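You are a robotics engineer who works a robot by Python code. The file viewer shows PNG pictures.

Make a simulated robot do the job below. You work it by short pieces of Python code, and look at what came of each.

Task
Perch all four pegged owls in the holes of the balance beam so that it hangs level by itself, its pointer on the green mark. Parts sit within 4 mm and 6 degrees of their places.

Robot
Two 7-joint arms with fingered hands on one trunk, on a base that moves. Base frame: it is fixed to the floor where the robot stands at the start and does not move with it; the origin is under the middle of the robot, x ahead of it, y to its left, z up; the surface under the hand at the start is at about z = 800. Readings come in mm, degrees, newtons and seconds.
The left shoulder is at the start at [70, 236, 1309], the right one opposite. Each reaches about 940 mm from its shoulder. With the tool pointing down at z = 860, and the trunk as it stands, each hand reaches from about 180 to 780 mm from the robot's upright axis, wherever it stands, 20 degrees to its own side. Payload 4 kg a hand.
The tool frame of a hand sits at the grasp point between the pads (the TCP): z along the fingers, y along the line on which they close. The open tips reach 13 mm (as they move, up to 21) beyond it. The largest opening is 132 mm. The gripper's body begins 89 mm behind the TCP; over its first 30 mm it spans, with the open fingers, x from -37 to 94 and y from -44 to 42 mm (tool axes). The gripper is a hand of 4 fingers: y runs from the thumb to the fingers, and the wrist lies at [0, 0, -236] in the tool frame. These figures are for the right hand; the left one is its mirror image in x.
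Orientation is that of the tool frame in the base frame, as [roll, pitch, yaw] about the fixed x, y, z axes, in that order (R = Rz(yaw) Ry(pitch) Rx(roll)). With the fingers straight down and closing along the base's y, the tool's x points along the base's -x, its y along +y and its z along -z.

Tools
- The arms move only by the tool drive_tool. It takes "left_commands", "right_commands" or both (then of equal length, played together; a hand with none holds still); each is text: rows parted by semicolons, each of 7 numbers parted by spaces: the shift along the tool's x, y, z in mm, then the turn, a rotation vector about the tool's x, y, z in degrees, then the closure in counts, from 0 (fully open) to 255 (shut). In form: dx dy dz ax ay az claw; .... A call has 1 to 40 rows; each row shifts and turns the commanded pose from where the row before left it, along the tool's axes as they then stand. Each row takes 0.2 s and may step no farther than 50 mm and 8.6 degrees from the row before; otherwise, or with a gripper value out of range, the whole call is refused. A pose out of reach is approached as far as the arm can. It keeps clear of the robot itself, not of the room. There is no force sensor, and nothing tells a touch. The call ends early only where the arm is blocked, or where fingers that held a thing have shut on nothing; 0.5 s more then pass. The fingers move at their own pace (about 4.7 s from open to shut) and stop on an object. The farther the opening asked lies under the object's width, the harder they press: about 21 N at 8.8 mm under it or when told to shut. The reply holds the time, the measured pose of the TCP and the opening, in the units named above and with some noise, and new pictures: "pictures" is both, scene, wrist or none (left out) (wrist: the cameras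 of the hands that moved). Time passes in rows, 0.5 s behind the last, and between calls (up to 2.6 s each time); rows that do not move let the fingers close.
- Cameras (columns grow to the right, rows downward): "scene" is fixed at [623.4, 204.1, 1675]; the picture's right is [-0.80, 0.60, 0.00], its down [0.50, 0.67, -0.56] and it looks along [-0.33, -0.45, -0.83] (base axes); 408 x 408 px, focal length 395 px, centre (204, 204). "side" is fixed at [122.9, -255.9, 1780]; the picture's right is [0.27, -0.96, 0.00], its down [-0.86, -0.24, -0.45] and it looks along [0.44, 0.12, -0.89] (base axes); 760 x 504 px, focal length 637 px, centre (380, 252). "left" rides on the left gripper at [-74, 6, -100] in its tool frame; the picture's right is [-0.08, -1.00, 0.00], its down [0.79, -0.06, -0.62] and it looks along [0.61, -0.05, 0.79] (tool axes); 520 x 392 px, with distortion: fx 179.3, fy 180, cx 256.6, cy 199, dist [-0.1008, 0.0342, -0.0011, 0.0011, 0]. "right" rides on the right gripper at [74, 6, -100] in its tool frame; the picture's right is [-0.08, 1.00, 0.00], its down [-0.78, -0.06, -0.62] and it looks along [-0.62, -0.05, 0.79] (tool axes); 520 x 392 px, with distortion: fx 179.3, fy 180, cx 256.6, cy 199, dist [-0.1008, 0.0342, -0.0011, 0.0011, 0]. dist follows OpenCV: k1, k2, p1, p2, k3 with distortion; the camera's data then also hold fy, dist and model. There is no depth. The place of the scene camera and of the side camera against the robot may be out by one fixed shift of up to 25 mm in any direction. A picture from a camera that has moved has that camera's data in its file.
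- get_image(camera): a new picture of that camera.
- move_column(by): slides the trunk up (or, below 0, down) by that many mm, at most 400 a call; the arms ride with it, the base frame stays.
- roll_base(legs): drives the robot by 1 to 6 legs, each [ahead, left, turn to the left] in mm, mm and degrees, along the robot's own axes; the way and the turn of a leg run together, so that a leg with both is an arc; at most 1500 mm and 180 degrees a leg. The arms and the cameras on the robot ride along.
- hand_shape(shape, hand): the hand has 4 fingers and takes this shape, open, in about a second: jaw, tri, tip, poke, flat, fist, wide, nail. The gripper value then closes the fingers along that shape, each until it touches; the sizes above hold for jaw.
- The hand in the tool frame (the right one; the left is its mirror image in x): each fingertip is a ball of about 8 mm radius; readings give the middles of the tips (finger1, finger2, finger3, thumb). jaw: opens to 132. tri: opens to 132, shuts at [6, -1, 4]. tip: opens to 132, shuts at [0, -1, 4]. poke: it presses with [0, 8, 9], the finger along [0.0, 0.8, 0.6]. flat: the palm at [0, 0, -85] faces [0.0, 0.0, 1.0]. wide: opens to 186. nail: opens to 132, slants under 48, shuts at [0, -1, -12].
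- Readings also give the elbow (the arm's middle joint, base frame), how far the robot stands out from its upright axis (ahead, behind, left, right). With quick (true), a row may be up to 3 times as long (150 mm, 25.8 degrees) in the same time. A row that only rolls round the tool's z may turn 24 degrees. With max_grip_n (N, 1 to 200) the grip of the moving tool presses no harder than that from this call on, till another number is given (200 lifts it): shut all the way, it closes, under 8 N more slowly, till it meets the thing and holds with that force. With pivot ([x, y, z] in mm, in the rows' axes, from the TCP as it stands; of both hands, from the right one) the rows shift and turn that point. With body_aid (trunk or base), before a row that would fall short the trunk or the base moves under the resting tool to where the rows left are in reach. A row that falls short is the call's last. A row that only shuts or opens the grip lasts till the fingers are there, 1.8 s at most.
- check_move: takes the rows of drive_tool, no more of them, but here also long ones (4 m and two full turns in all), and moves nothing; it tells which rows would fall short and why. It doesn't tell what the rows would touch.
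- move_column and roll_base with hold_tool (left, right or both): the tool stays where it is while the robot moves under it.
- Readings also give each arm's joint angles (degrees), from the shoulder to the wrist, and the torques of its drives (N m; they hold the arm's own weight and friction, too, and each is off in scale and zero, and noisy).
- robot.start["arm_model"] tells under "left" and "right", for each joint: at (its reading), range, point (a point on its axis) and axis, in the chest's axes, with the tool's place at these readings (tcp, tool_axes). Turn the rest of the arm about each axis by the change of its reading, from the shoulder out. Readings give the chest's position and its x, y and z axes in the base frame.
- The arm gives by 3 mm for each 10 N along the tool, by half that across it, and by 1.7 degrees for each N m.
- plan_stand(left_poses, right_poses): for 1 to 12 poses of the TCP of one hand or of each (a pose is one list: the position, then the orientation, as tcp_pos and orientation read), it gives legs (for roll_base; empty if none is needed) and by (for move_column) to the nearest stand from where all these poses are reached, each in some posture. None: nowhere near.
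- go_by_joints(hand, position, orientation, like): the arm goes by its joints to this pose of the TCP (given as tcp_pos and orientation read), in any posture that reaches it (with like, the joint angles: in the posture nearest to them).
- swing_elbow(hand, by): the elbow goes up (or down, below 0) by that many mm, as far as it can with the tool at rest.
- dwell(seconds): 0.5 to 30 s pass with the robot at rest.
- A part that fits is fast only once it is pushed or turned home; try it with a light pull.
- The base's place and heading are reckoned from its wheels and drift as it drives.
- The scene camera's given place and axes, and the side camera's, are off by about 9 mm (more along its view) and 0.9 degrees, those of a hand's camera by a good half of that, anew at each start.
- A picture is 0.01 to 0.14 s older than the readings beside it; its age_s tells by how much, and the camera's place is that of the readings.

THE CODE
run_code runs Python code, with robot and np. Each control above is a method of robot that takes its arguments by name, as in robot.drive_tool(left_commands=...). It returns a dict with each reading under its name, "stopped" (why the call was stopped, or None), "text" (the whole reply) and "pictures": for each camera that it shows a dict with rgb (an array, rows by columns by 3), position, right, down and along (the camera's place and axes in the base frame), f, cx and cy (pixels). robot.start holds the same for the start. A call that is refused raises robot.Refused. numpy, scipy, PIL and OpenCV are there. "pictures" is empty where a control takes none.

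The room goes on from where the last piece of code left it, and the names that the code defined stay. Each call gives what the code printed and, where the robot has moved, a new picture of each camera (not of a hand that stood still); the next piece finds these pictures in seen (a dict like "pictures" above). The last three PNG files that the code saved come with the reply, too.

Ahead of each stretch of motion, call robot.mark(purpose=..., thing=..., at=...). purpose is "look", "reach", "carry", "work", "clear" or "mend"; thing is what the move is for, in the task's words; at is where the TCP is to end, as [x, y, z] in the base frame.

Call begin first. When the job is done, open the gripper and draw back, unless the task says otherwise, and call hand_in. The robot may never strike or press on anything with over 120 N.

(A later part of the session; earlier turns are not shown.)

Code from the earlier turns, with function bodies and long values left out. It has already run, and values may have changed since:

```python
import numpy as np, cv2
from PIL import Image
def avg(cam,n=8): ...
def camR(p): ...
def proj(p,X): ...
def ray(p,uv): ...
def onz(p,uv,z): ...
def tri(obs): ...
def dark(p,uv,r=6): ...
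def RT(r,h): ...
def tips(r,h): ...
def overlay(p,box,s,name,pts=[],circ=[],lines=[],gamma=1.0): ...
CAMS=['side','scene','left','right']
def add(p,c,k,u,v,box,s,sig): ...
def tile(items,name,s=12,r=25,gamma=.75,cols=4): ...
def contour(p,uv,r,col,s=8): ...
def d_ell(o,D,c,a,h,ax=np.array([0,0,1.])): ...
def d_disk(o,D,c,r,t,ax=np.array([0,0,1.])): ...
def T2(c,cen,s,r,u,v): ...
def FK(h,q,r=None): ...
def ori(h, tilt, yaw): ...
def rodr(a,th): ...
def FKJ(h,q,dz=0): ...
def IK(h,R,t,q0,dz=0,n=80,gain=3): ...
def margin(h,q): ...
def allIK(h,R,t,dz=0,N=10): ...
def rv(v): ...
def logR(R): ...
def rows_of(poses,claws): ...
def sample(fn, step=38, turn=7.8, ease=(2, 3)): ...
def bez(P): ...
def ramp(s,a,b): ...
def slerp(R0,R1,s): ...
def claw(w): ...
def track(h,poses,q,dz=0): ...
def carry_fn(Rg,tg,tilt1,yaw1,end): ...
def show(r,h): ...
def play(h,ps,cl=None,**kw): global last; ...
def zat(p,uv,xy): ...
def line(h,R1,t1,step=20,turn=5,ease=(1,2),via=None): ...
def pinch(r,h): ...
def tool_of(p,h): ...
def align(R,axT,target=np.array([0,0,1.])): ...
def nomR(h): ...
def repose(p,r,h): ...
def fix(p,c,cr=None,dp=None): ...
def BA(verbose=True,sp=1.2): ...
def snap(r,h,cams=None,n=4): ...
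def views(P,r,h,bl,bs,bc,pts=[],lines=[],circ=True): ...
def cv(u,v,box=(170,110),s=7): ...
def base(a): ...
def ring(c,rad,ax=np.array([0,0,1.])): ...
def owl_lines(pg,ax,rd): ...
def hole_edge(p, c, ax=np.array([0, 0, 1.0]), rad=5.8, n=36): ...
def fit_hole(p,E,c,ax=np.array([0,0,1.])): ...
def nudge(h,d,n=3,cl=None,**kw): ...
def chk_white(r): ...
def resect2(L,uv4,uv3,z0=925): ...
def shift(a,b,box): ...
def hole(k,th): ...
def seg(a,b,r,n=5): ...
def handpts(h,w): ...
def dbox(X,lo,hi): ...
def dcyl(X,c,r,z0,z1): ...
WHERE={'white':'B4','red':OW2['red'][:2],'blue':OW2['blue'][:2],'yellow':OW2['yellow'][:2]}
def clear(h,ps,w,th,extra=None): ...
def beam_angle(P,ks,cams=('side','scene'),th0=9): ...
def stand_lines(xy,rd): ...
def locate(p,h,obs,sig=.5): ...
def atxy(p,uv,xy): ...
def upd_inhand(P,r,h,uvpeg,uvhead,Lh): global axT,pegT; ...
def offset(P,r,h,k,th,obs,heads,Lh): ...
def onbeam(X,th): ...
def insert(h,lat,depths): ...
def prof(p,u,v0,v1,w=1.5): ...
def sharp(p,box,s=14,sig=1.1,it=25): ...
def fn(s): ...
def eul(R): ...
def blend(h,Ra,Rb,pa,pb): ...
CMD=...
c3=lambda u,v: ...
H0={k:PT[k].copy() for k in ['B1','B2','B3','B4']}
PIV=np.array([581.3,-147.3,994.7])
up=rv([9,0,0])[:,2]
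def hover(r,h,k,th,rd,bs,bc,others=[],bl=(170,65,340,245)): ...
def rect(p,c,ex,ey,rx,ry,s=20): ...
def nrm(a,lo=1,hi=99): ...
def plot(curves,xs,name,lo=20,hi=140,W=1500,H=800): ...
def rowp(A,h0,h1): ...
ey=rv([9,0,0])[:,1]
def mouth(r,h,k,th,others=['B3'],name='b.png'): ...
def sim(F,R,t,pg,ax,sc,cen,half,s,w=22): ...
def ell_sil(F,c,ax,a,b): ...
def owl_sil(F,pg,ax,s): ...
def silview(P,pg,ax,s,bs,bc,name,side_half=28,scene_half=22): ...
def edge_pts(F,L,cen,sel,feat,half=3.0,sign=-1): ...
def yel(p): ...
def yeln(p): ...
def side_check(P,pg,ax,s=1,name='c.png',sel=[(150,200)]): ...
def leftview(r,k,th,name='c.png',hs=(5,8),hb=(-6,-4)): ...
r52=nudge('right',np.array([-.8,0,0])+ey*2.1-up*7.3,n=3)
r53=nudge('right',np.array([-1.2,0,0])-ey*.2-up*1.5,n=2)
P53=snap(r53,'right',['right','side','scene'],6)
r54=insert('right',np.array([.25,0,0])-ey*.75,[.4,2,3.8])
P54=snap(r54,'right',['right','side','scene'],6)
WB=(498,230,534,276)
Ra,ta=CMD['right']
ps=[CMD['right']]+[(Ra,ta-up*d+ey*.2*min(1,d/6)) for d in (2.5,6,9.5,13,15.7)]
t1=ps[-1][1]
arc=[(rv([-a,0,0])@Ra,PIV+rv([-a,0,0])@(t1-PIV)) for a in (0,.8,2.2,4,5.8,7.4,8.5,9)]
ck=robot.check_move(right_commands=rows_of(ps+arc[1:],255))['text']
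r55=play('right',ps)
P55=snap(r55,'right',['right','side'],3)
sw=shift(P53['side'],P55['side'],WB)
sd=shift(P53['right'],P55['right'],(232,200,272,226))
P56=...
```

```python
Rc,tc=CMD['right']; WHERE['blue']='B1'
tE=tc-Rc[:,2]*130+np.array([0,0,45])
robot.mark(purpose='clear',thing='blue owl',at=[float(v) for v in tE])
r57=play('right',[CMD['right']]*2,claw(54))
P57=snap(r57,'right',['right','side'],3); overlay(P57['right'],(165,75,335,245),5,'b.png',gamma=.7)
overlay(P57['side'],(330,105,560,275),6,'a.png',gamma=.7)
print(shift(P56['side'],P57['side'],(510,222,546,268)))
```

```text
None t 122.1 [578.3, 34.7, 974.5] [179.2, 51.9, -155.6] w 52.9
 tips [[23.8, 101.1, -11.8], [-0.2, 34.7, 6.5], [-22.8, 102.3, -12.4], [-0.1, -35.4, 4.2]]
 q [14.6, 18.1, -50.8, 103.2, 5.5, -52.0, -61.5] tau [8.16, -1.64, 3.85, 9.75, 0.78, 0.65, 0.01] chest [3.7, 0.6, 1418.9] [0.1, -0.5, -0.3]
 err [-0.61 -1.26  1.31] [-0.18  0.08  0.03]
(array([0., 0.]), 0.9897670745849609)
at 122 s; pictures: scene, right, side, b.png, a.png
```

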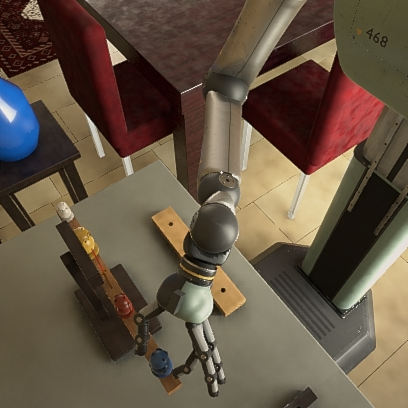

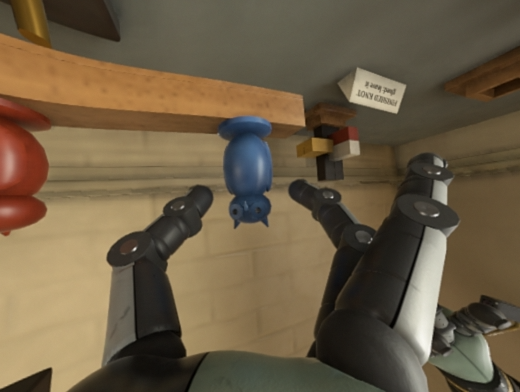

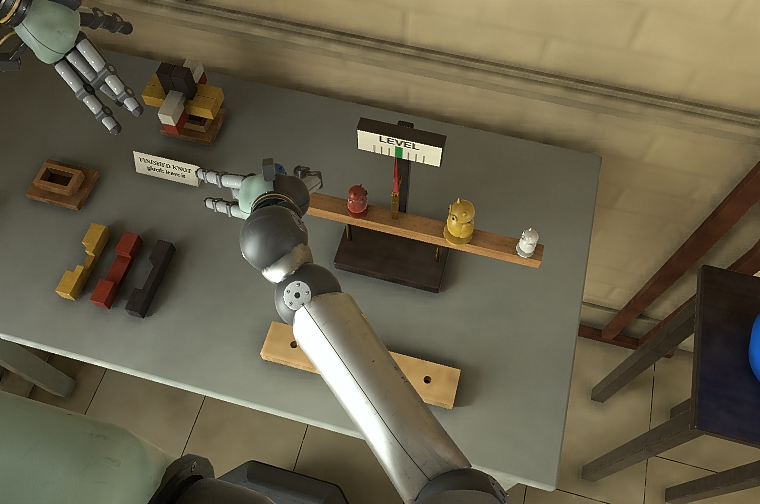

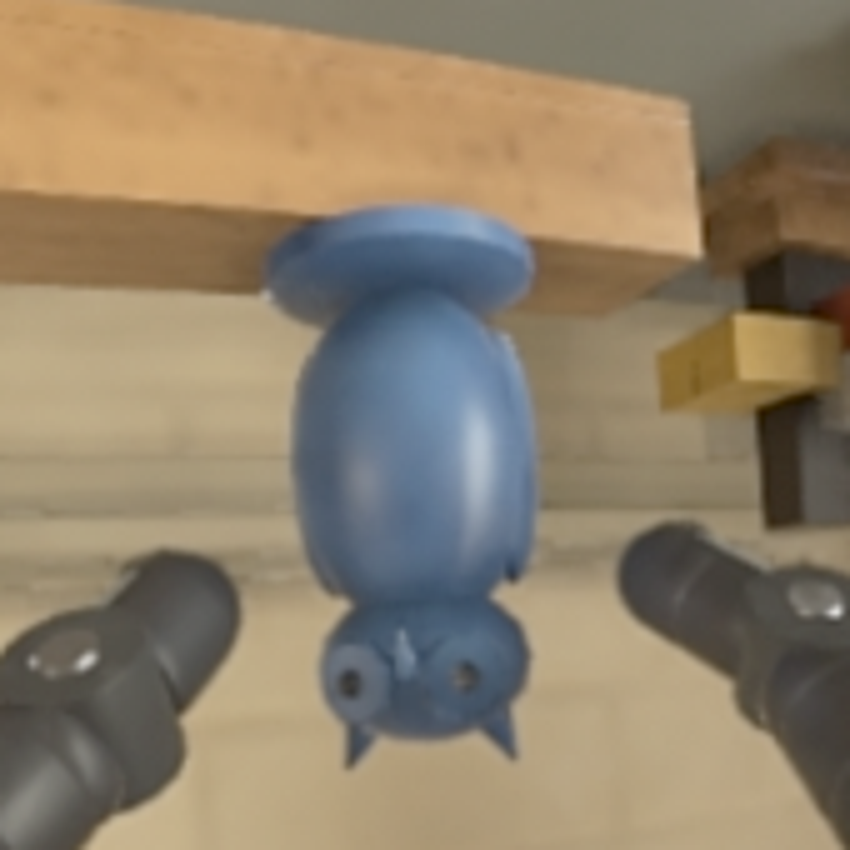

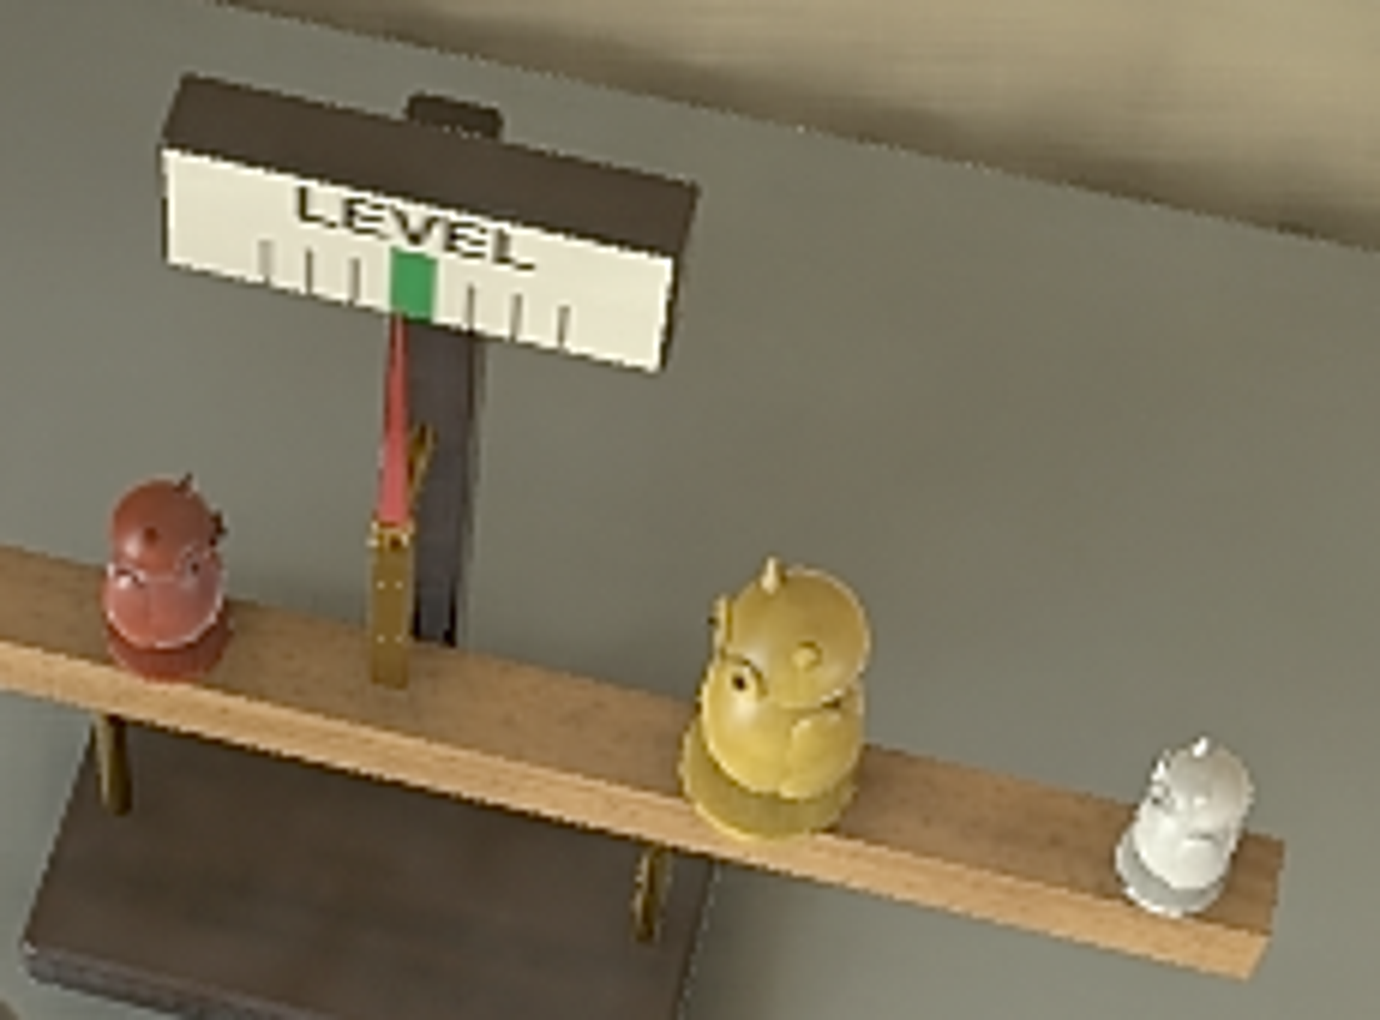

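```python
tE=tc-Rc[:,2]*100+np.array([0,0,10])
ps=line('right',Rc,tE,step=22,turn=5,ease=(2,2)); cl=[claw(54)]*2+[0]*(len(ps)-3)
print(len(ps),clear('right',ps[:3],54,0),clear('right',ps[2:],85,0),clear('right',ps[-1:]*2,132,0),sep='\n')
ck=robot.check_move(right_commands=rows_of(ps,cl))['text']; print(ck); assert 'every row is in reach' in ck
robot.mark(purpose='clear',thing='blue owl',at=[float(v) for v in tE])
r58=play('right',ps,cl); P58=snap(r58,'right',['right','side'],3)
r59=robot.dwell(seconds=3); P59=snap(r59,'right',CAMS,6); print(r59['right_width'],r59['left_width'])
print(shift(P58['side'],P59['side'],(510,222,546,268)),shift(P57['side'],P59['side'],(510,222,546,268)))
s0=robot.start['pictures']; print(list(s0))
F=fix(P59['side'],'side'); Ls=[]
for k,rd in (('B1',18.7),('B2',16.5),('B3',21.7),('B4',13.8)): Ls+=[ring(H0[k],rd)]
overlay(F,(235,105,560,285),5,'a.png',gamma=.7,lines=Ls)
Image.fromarray(P59['right']['rgb']).rotate(180).resize((1560,1176),Image.BICUBIC).save('b.png')
if 'side' in s0:
    Image.fromarray(np.vstack([s0['side']['rgb'],P59['side']['rgb']])).save('c.png')
    for nm,bx in (('pointer',(385,160,405,220)),('dial',(355,115,450,168)),('rack',(258,340,300,375)),('knot',(140,55,228,145)),('card',(130,148,210,188)),('pieces',(52,220,178,320))): print(nm,shift(s0['side'],P59['side'],bx))
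```

```text
8
{'table': 148, 'rack': 138, 'plate': 153, 'dial': 62, 'beam': 35, 'stem': 81, 'white': 272, 'red': 20, 'blue': 3, 'yellow': 163}
{'table': 165, 'rack': 152, 'plate': 163, 'dial': 42, 'beam': 52, 'stem': 61, 'white': 252, 'red': 18, 'blue': 22, 'yellow': 142}
{'table': 218, 'rack': 202, 'plate': 210, 'dial': 46, 'beam': 107, 'stem': 47, 'white': 232, 'red': 51, 'blue': 87, 'yellow': 126}
every row is in reach
right fingertips at the last pose, as now bent (base frame): [[445.0, 84.0, 1034.0], [497.0, 36.0, 1041.0], [469.0, 96.0, 1071.0], [526.0, -29.0, 1042.0]]
None t 124.1 [509.0, 1.5, 1044.7] [179.1, 51.9, -155.6] w 130.2
 tips [[23.1, 102.3, -11.9], [0.1, 73.3, 4.6], [-22.8, 102.3, -12.4], [-0.2, -72.8, 4.9]]
 q [10.0, 26.9, -51.7, 124.7, 9.9, -64.1, -62.7] tau [6.55, 0.25, 3.7, 9.08, 0.82, 0.66, -0.04] chest [3.4, 0.4, 1418.9] [0.1, -0.5, -0.3]
 err [ 1.27 -0.53  0.02] [-0.12  0.1   0.11]
130.7 131.9
(array([0., 0.]), 0.9998770356178284) (array([0., 0.]), 0.9970660209655762)
['scene', 'right', 'left', 'side']
pointer (array([ 0. , -0.1]), 0.9501002430915833)
dial (array([0., 0.]), 0.9942095875740051)
rack (array([ 0. , -0.1]), 0.5524128675460815)
knot (array([-0.1, -0.2]), 0.25867220759391785)
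card (array([0., 0.]), 0.8796126246452332)
pieces (array([0., 0.]), 0.9989022016525269)
at 127 s; pictures: scene, right, side, a.png, b.png, c.png
```

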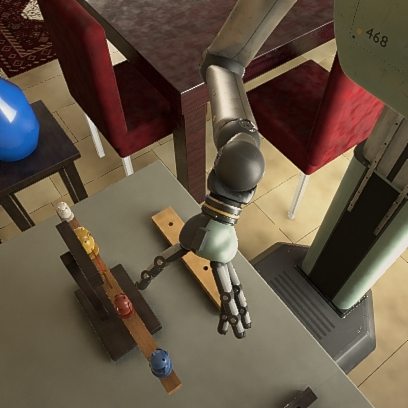

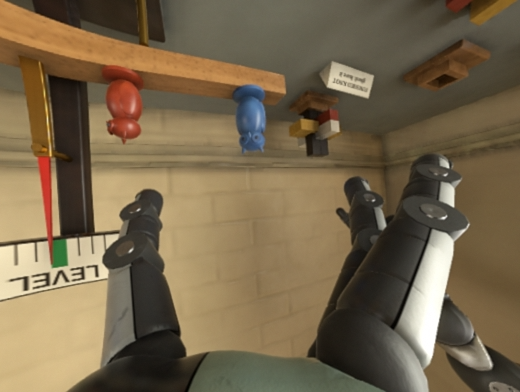

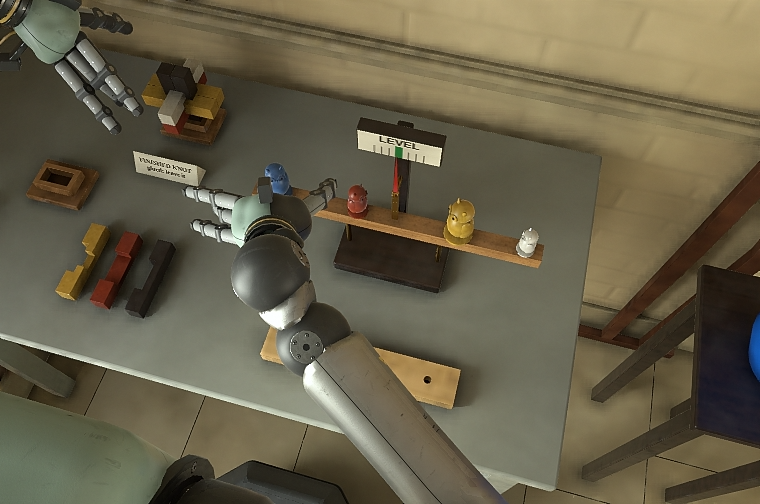

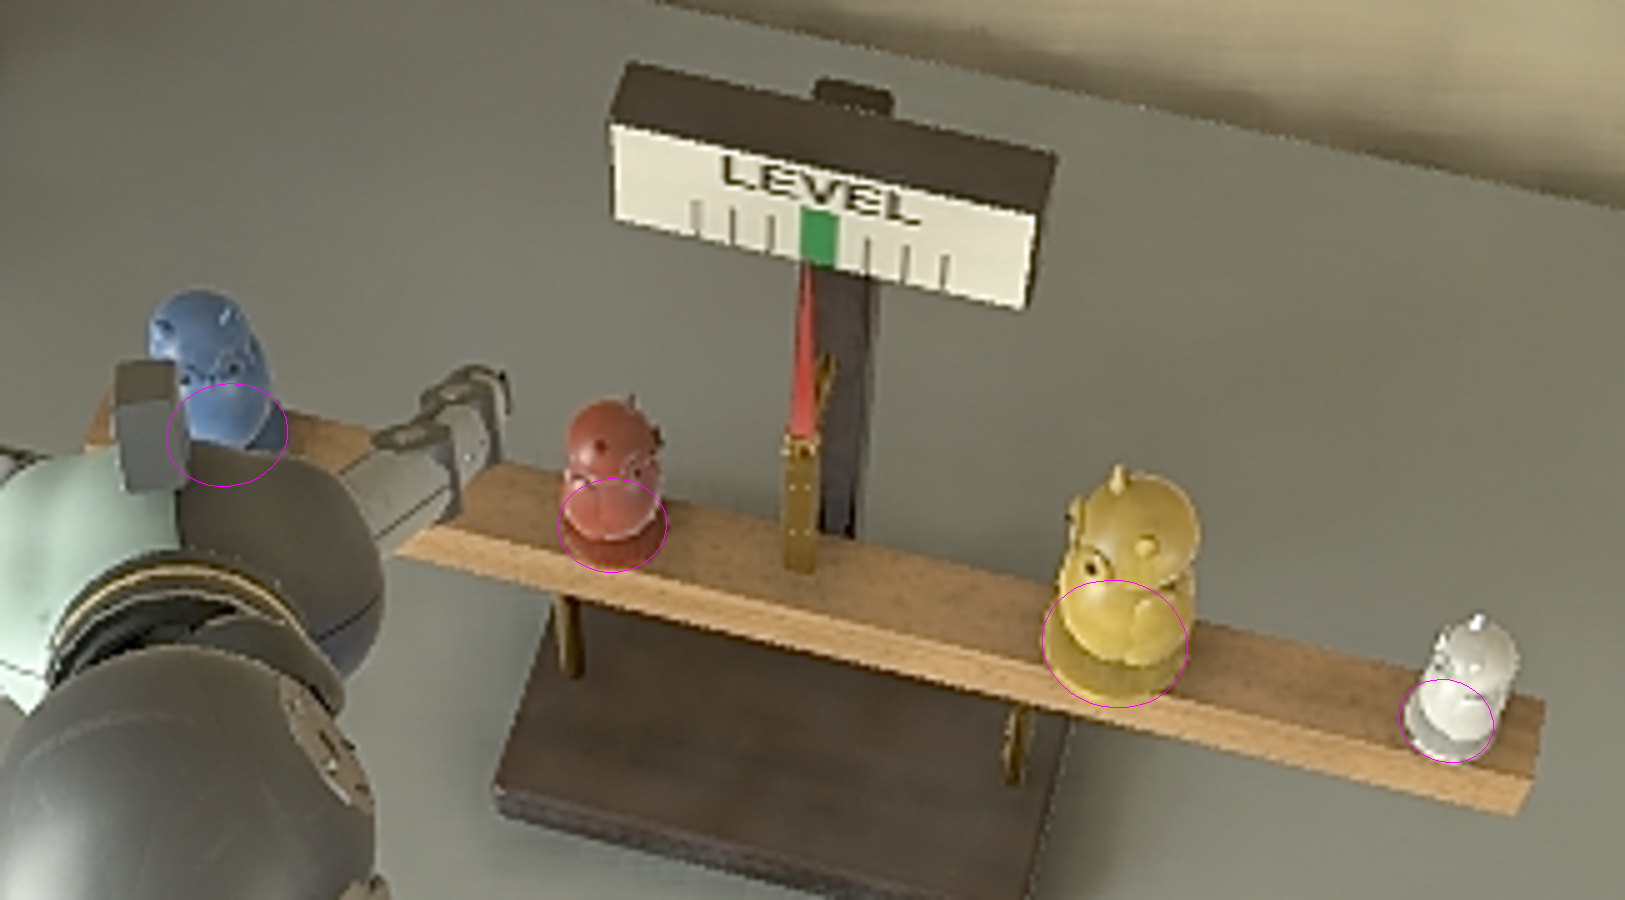

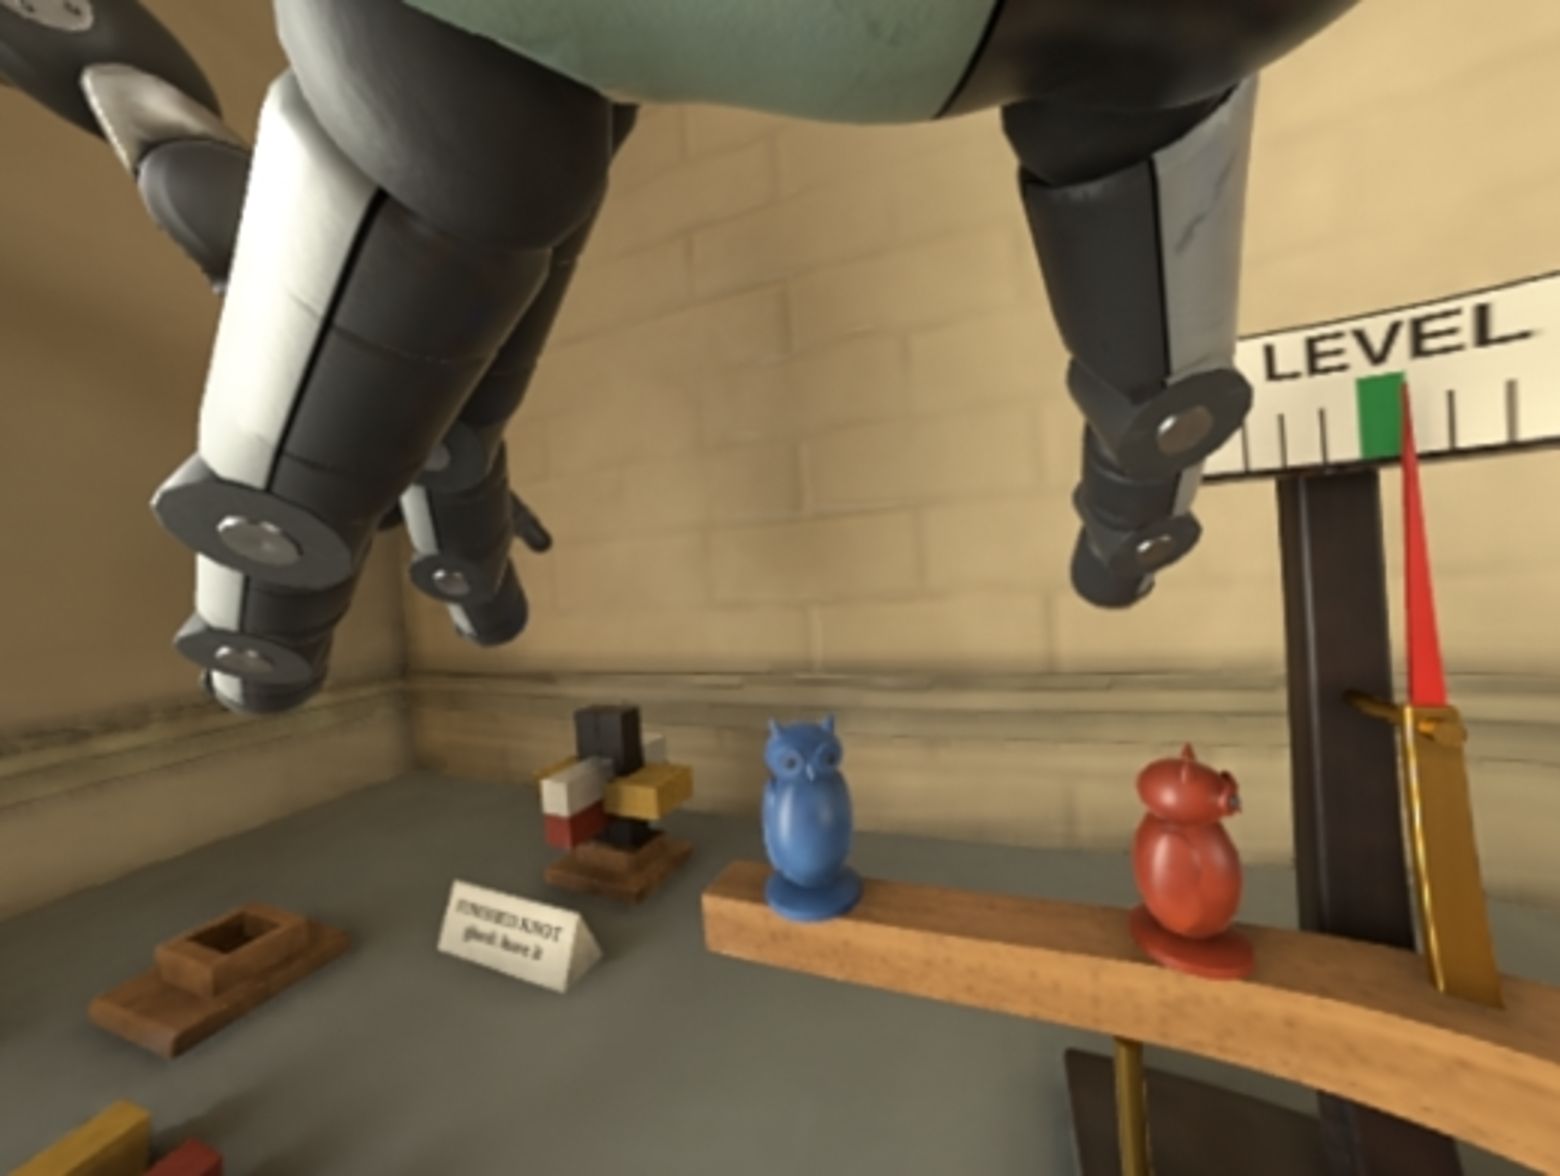

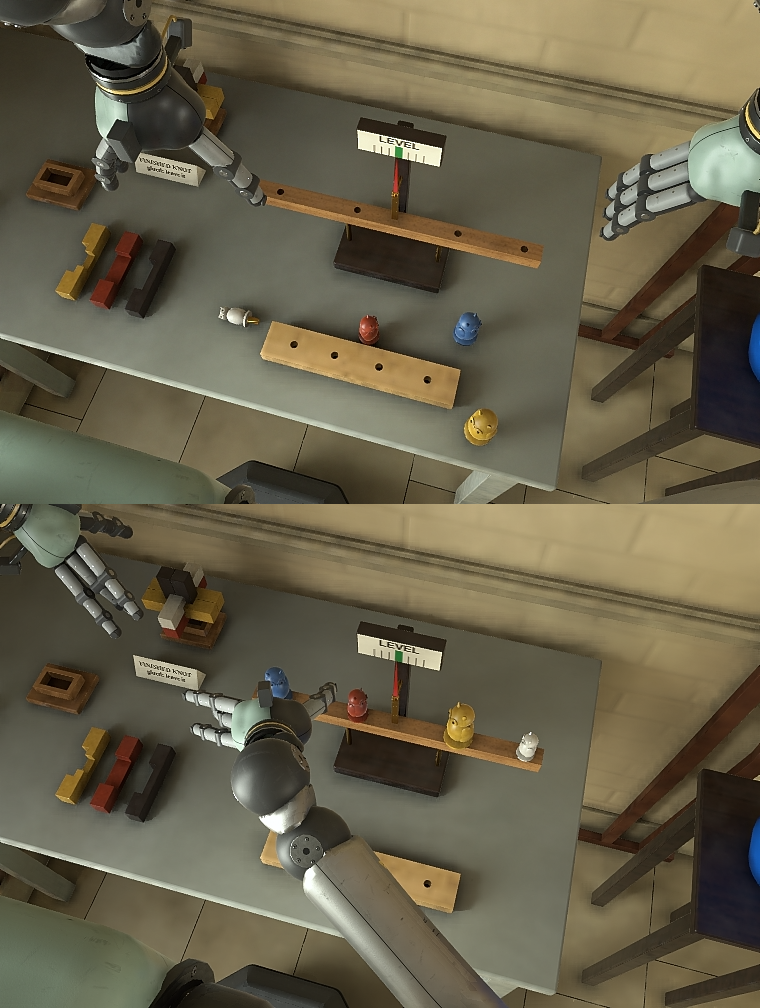

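Request:
hand_in()

```text
Handed in.
```

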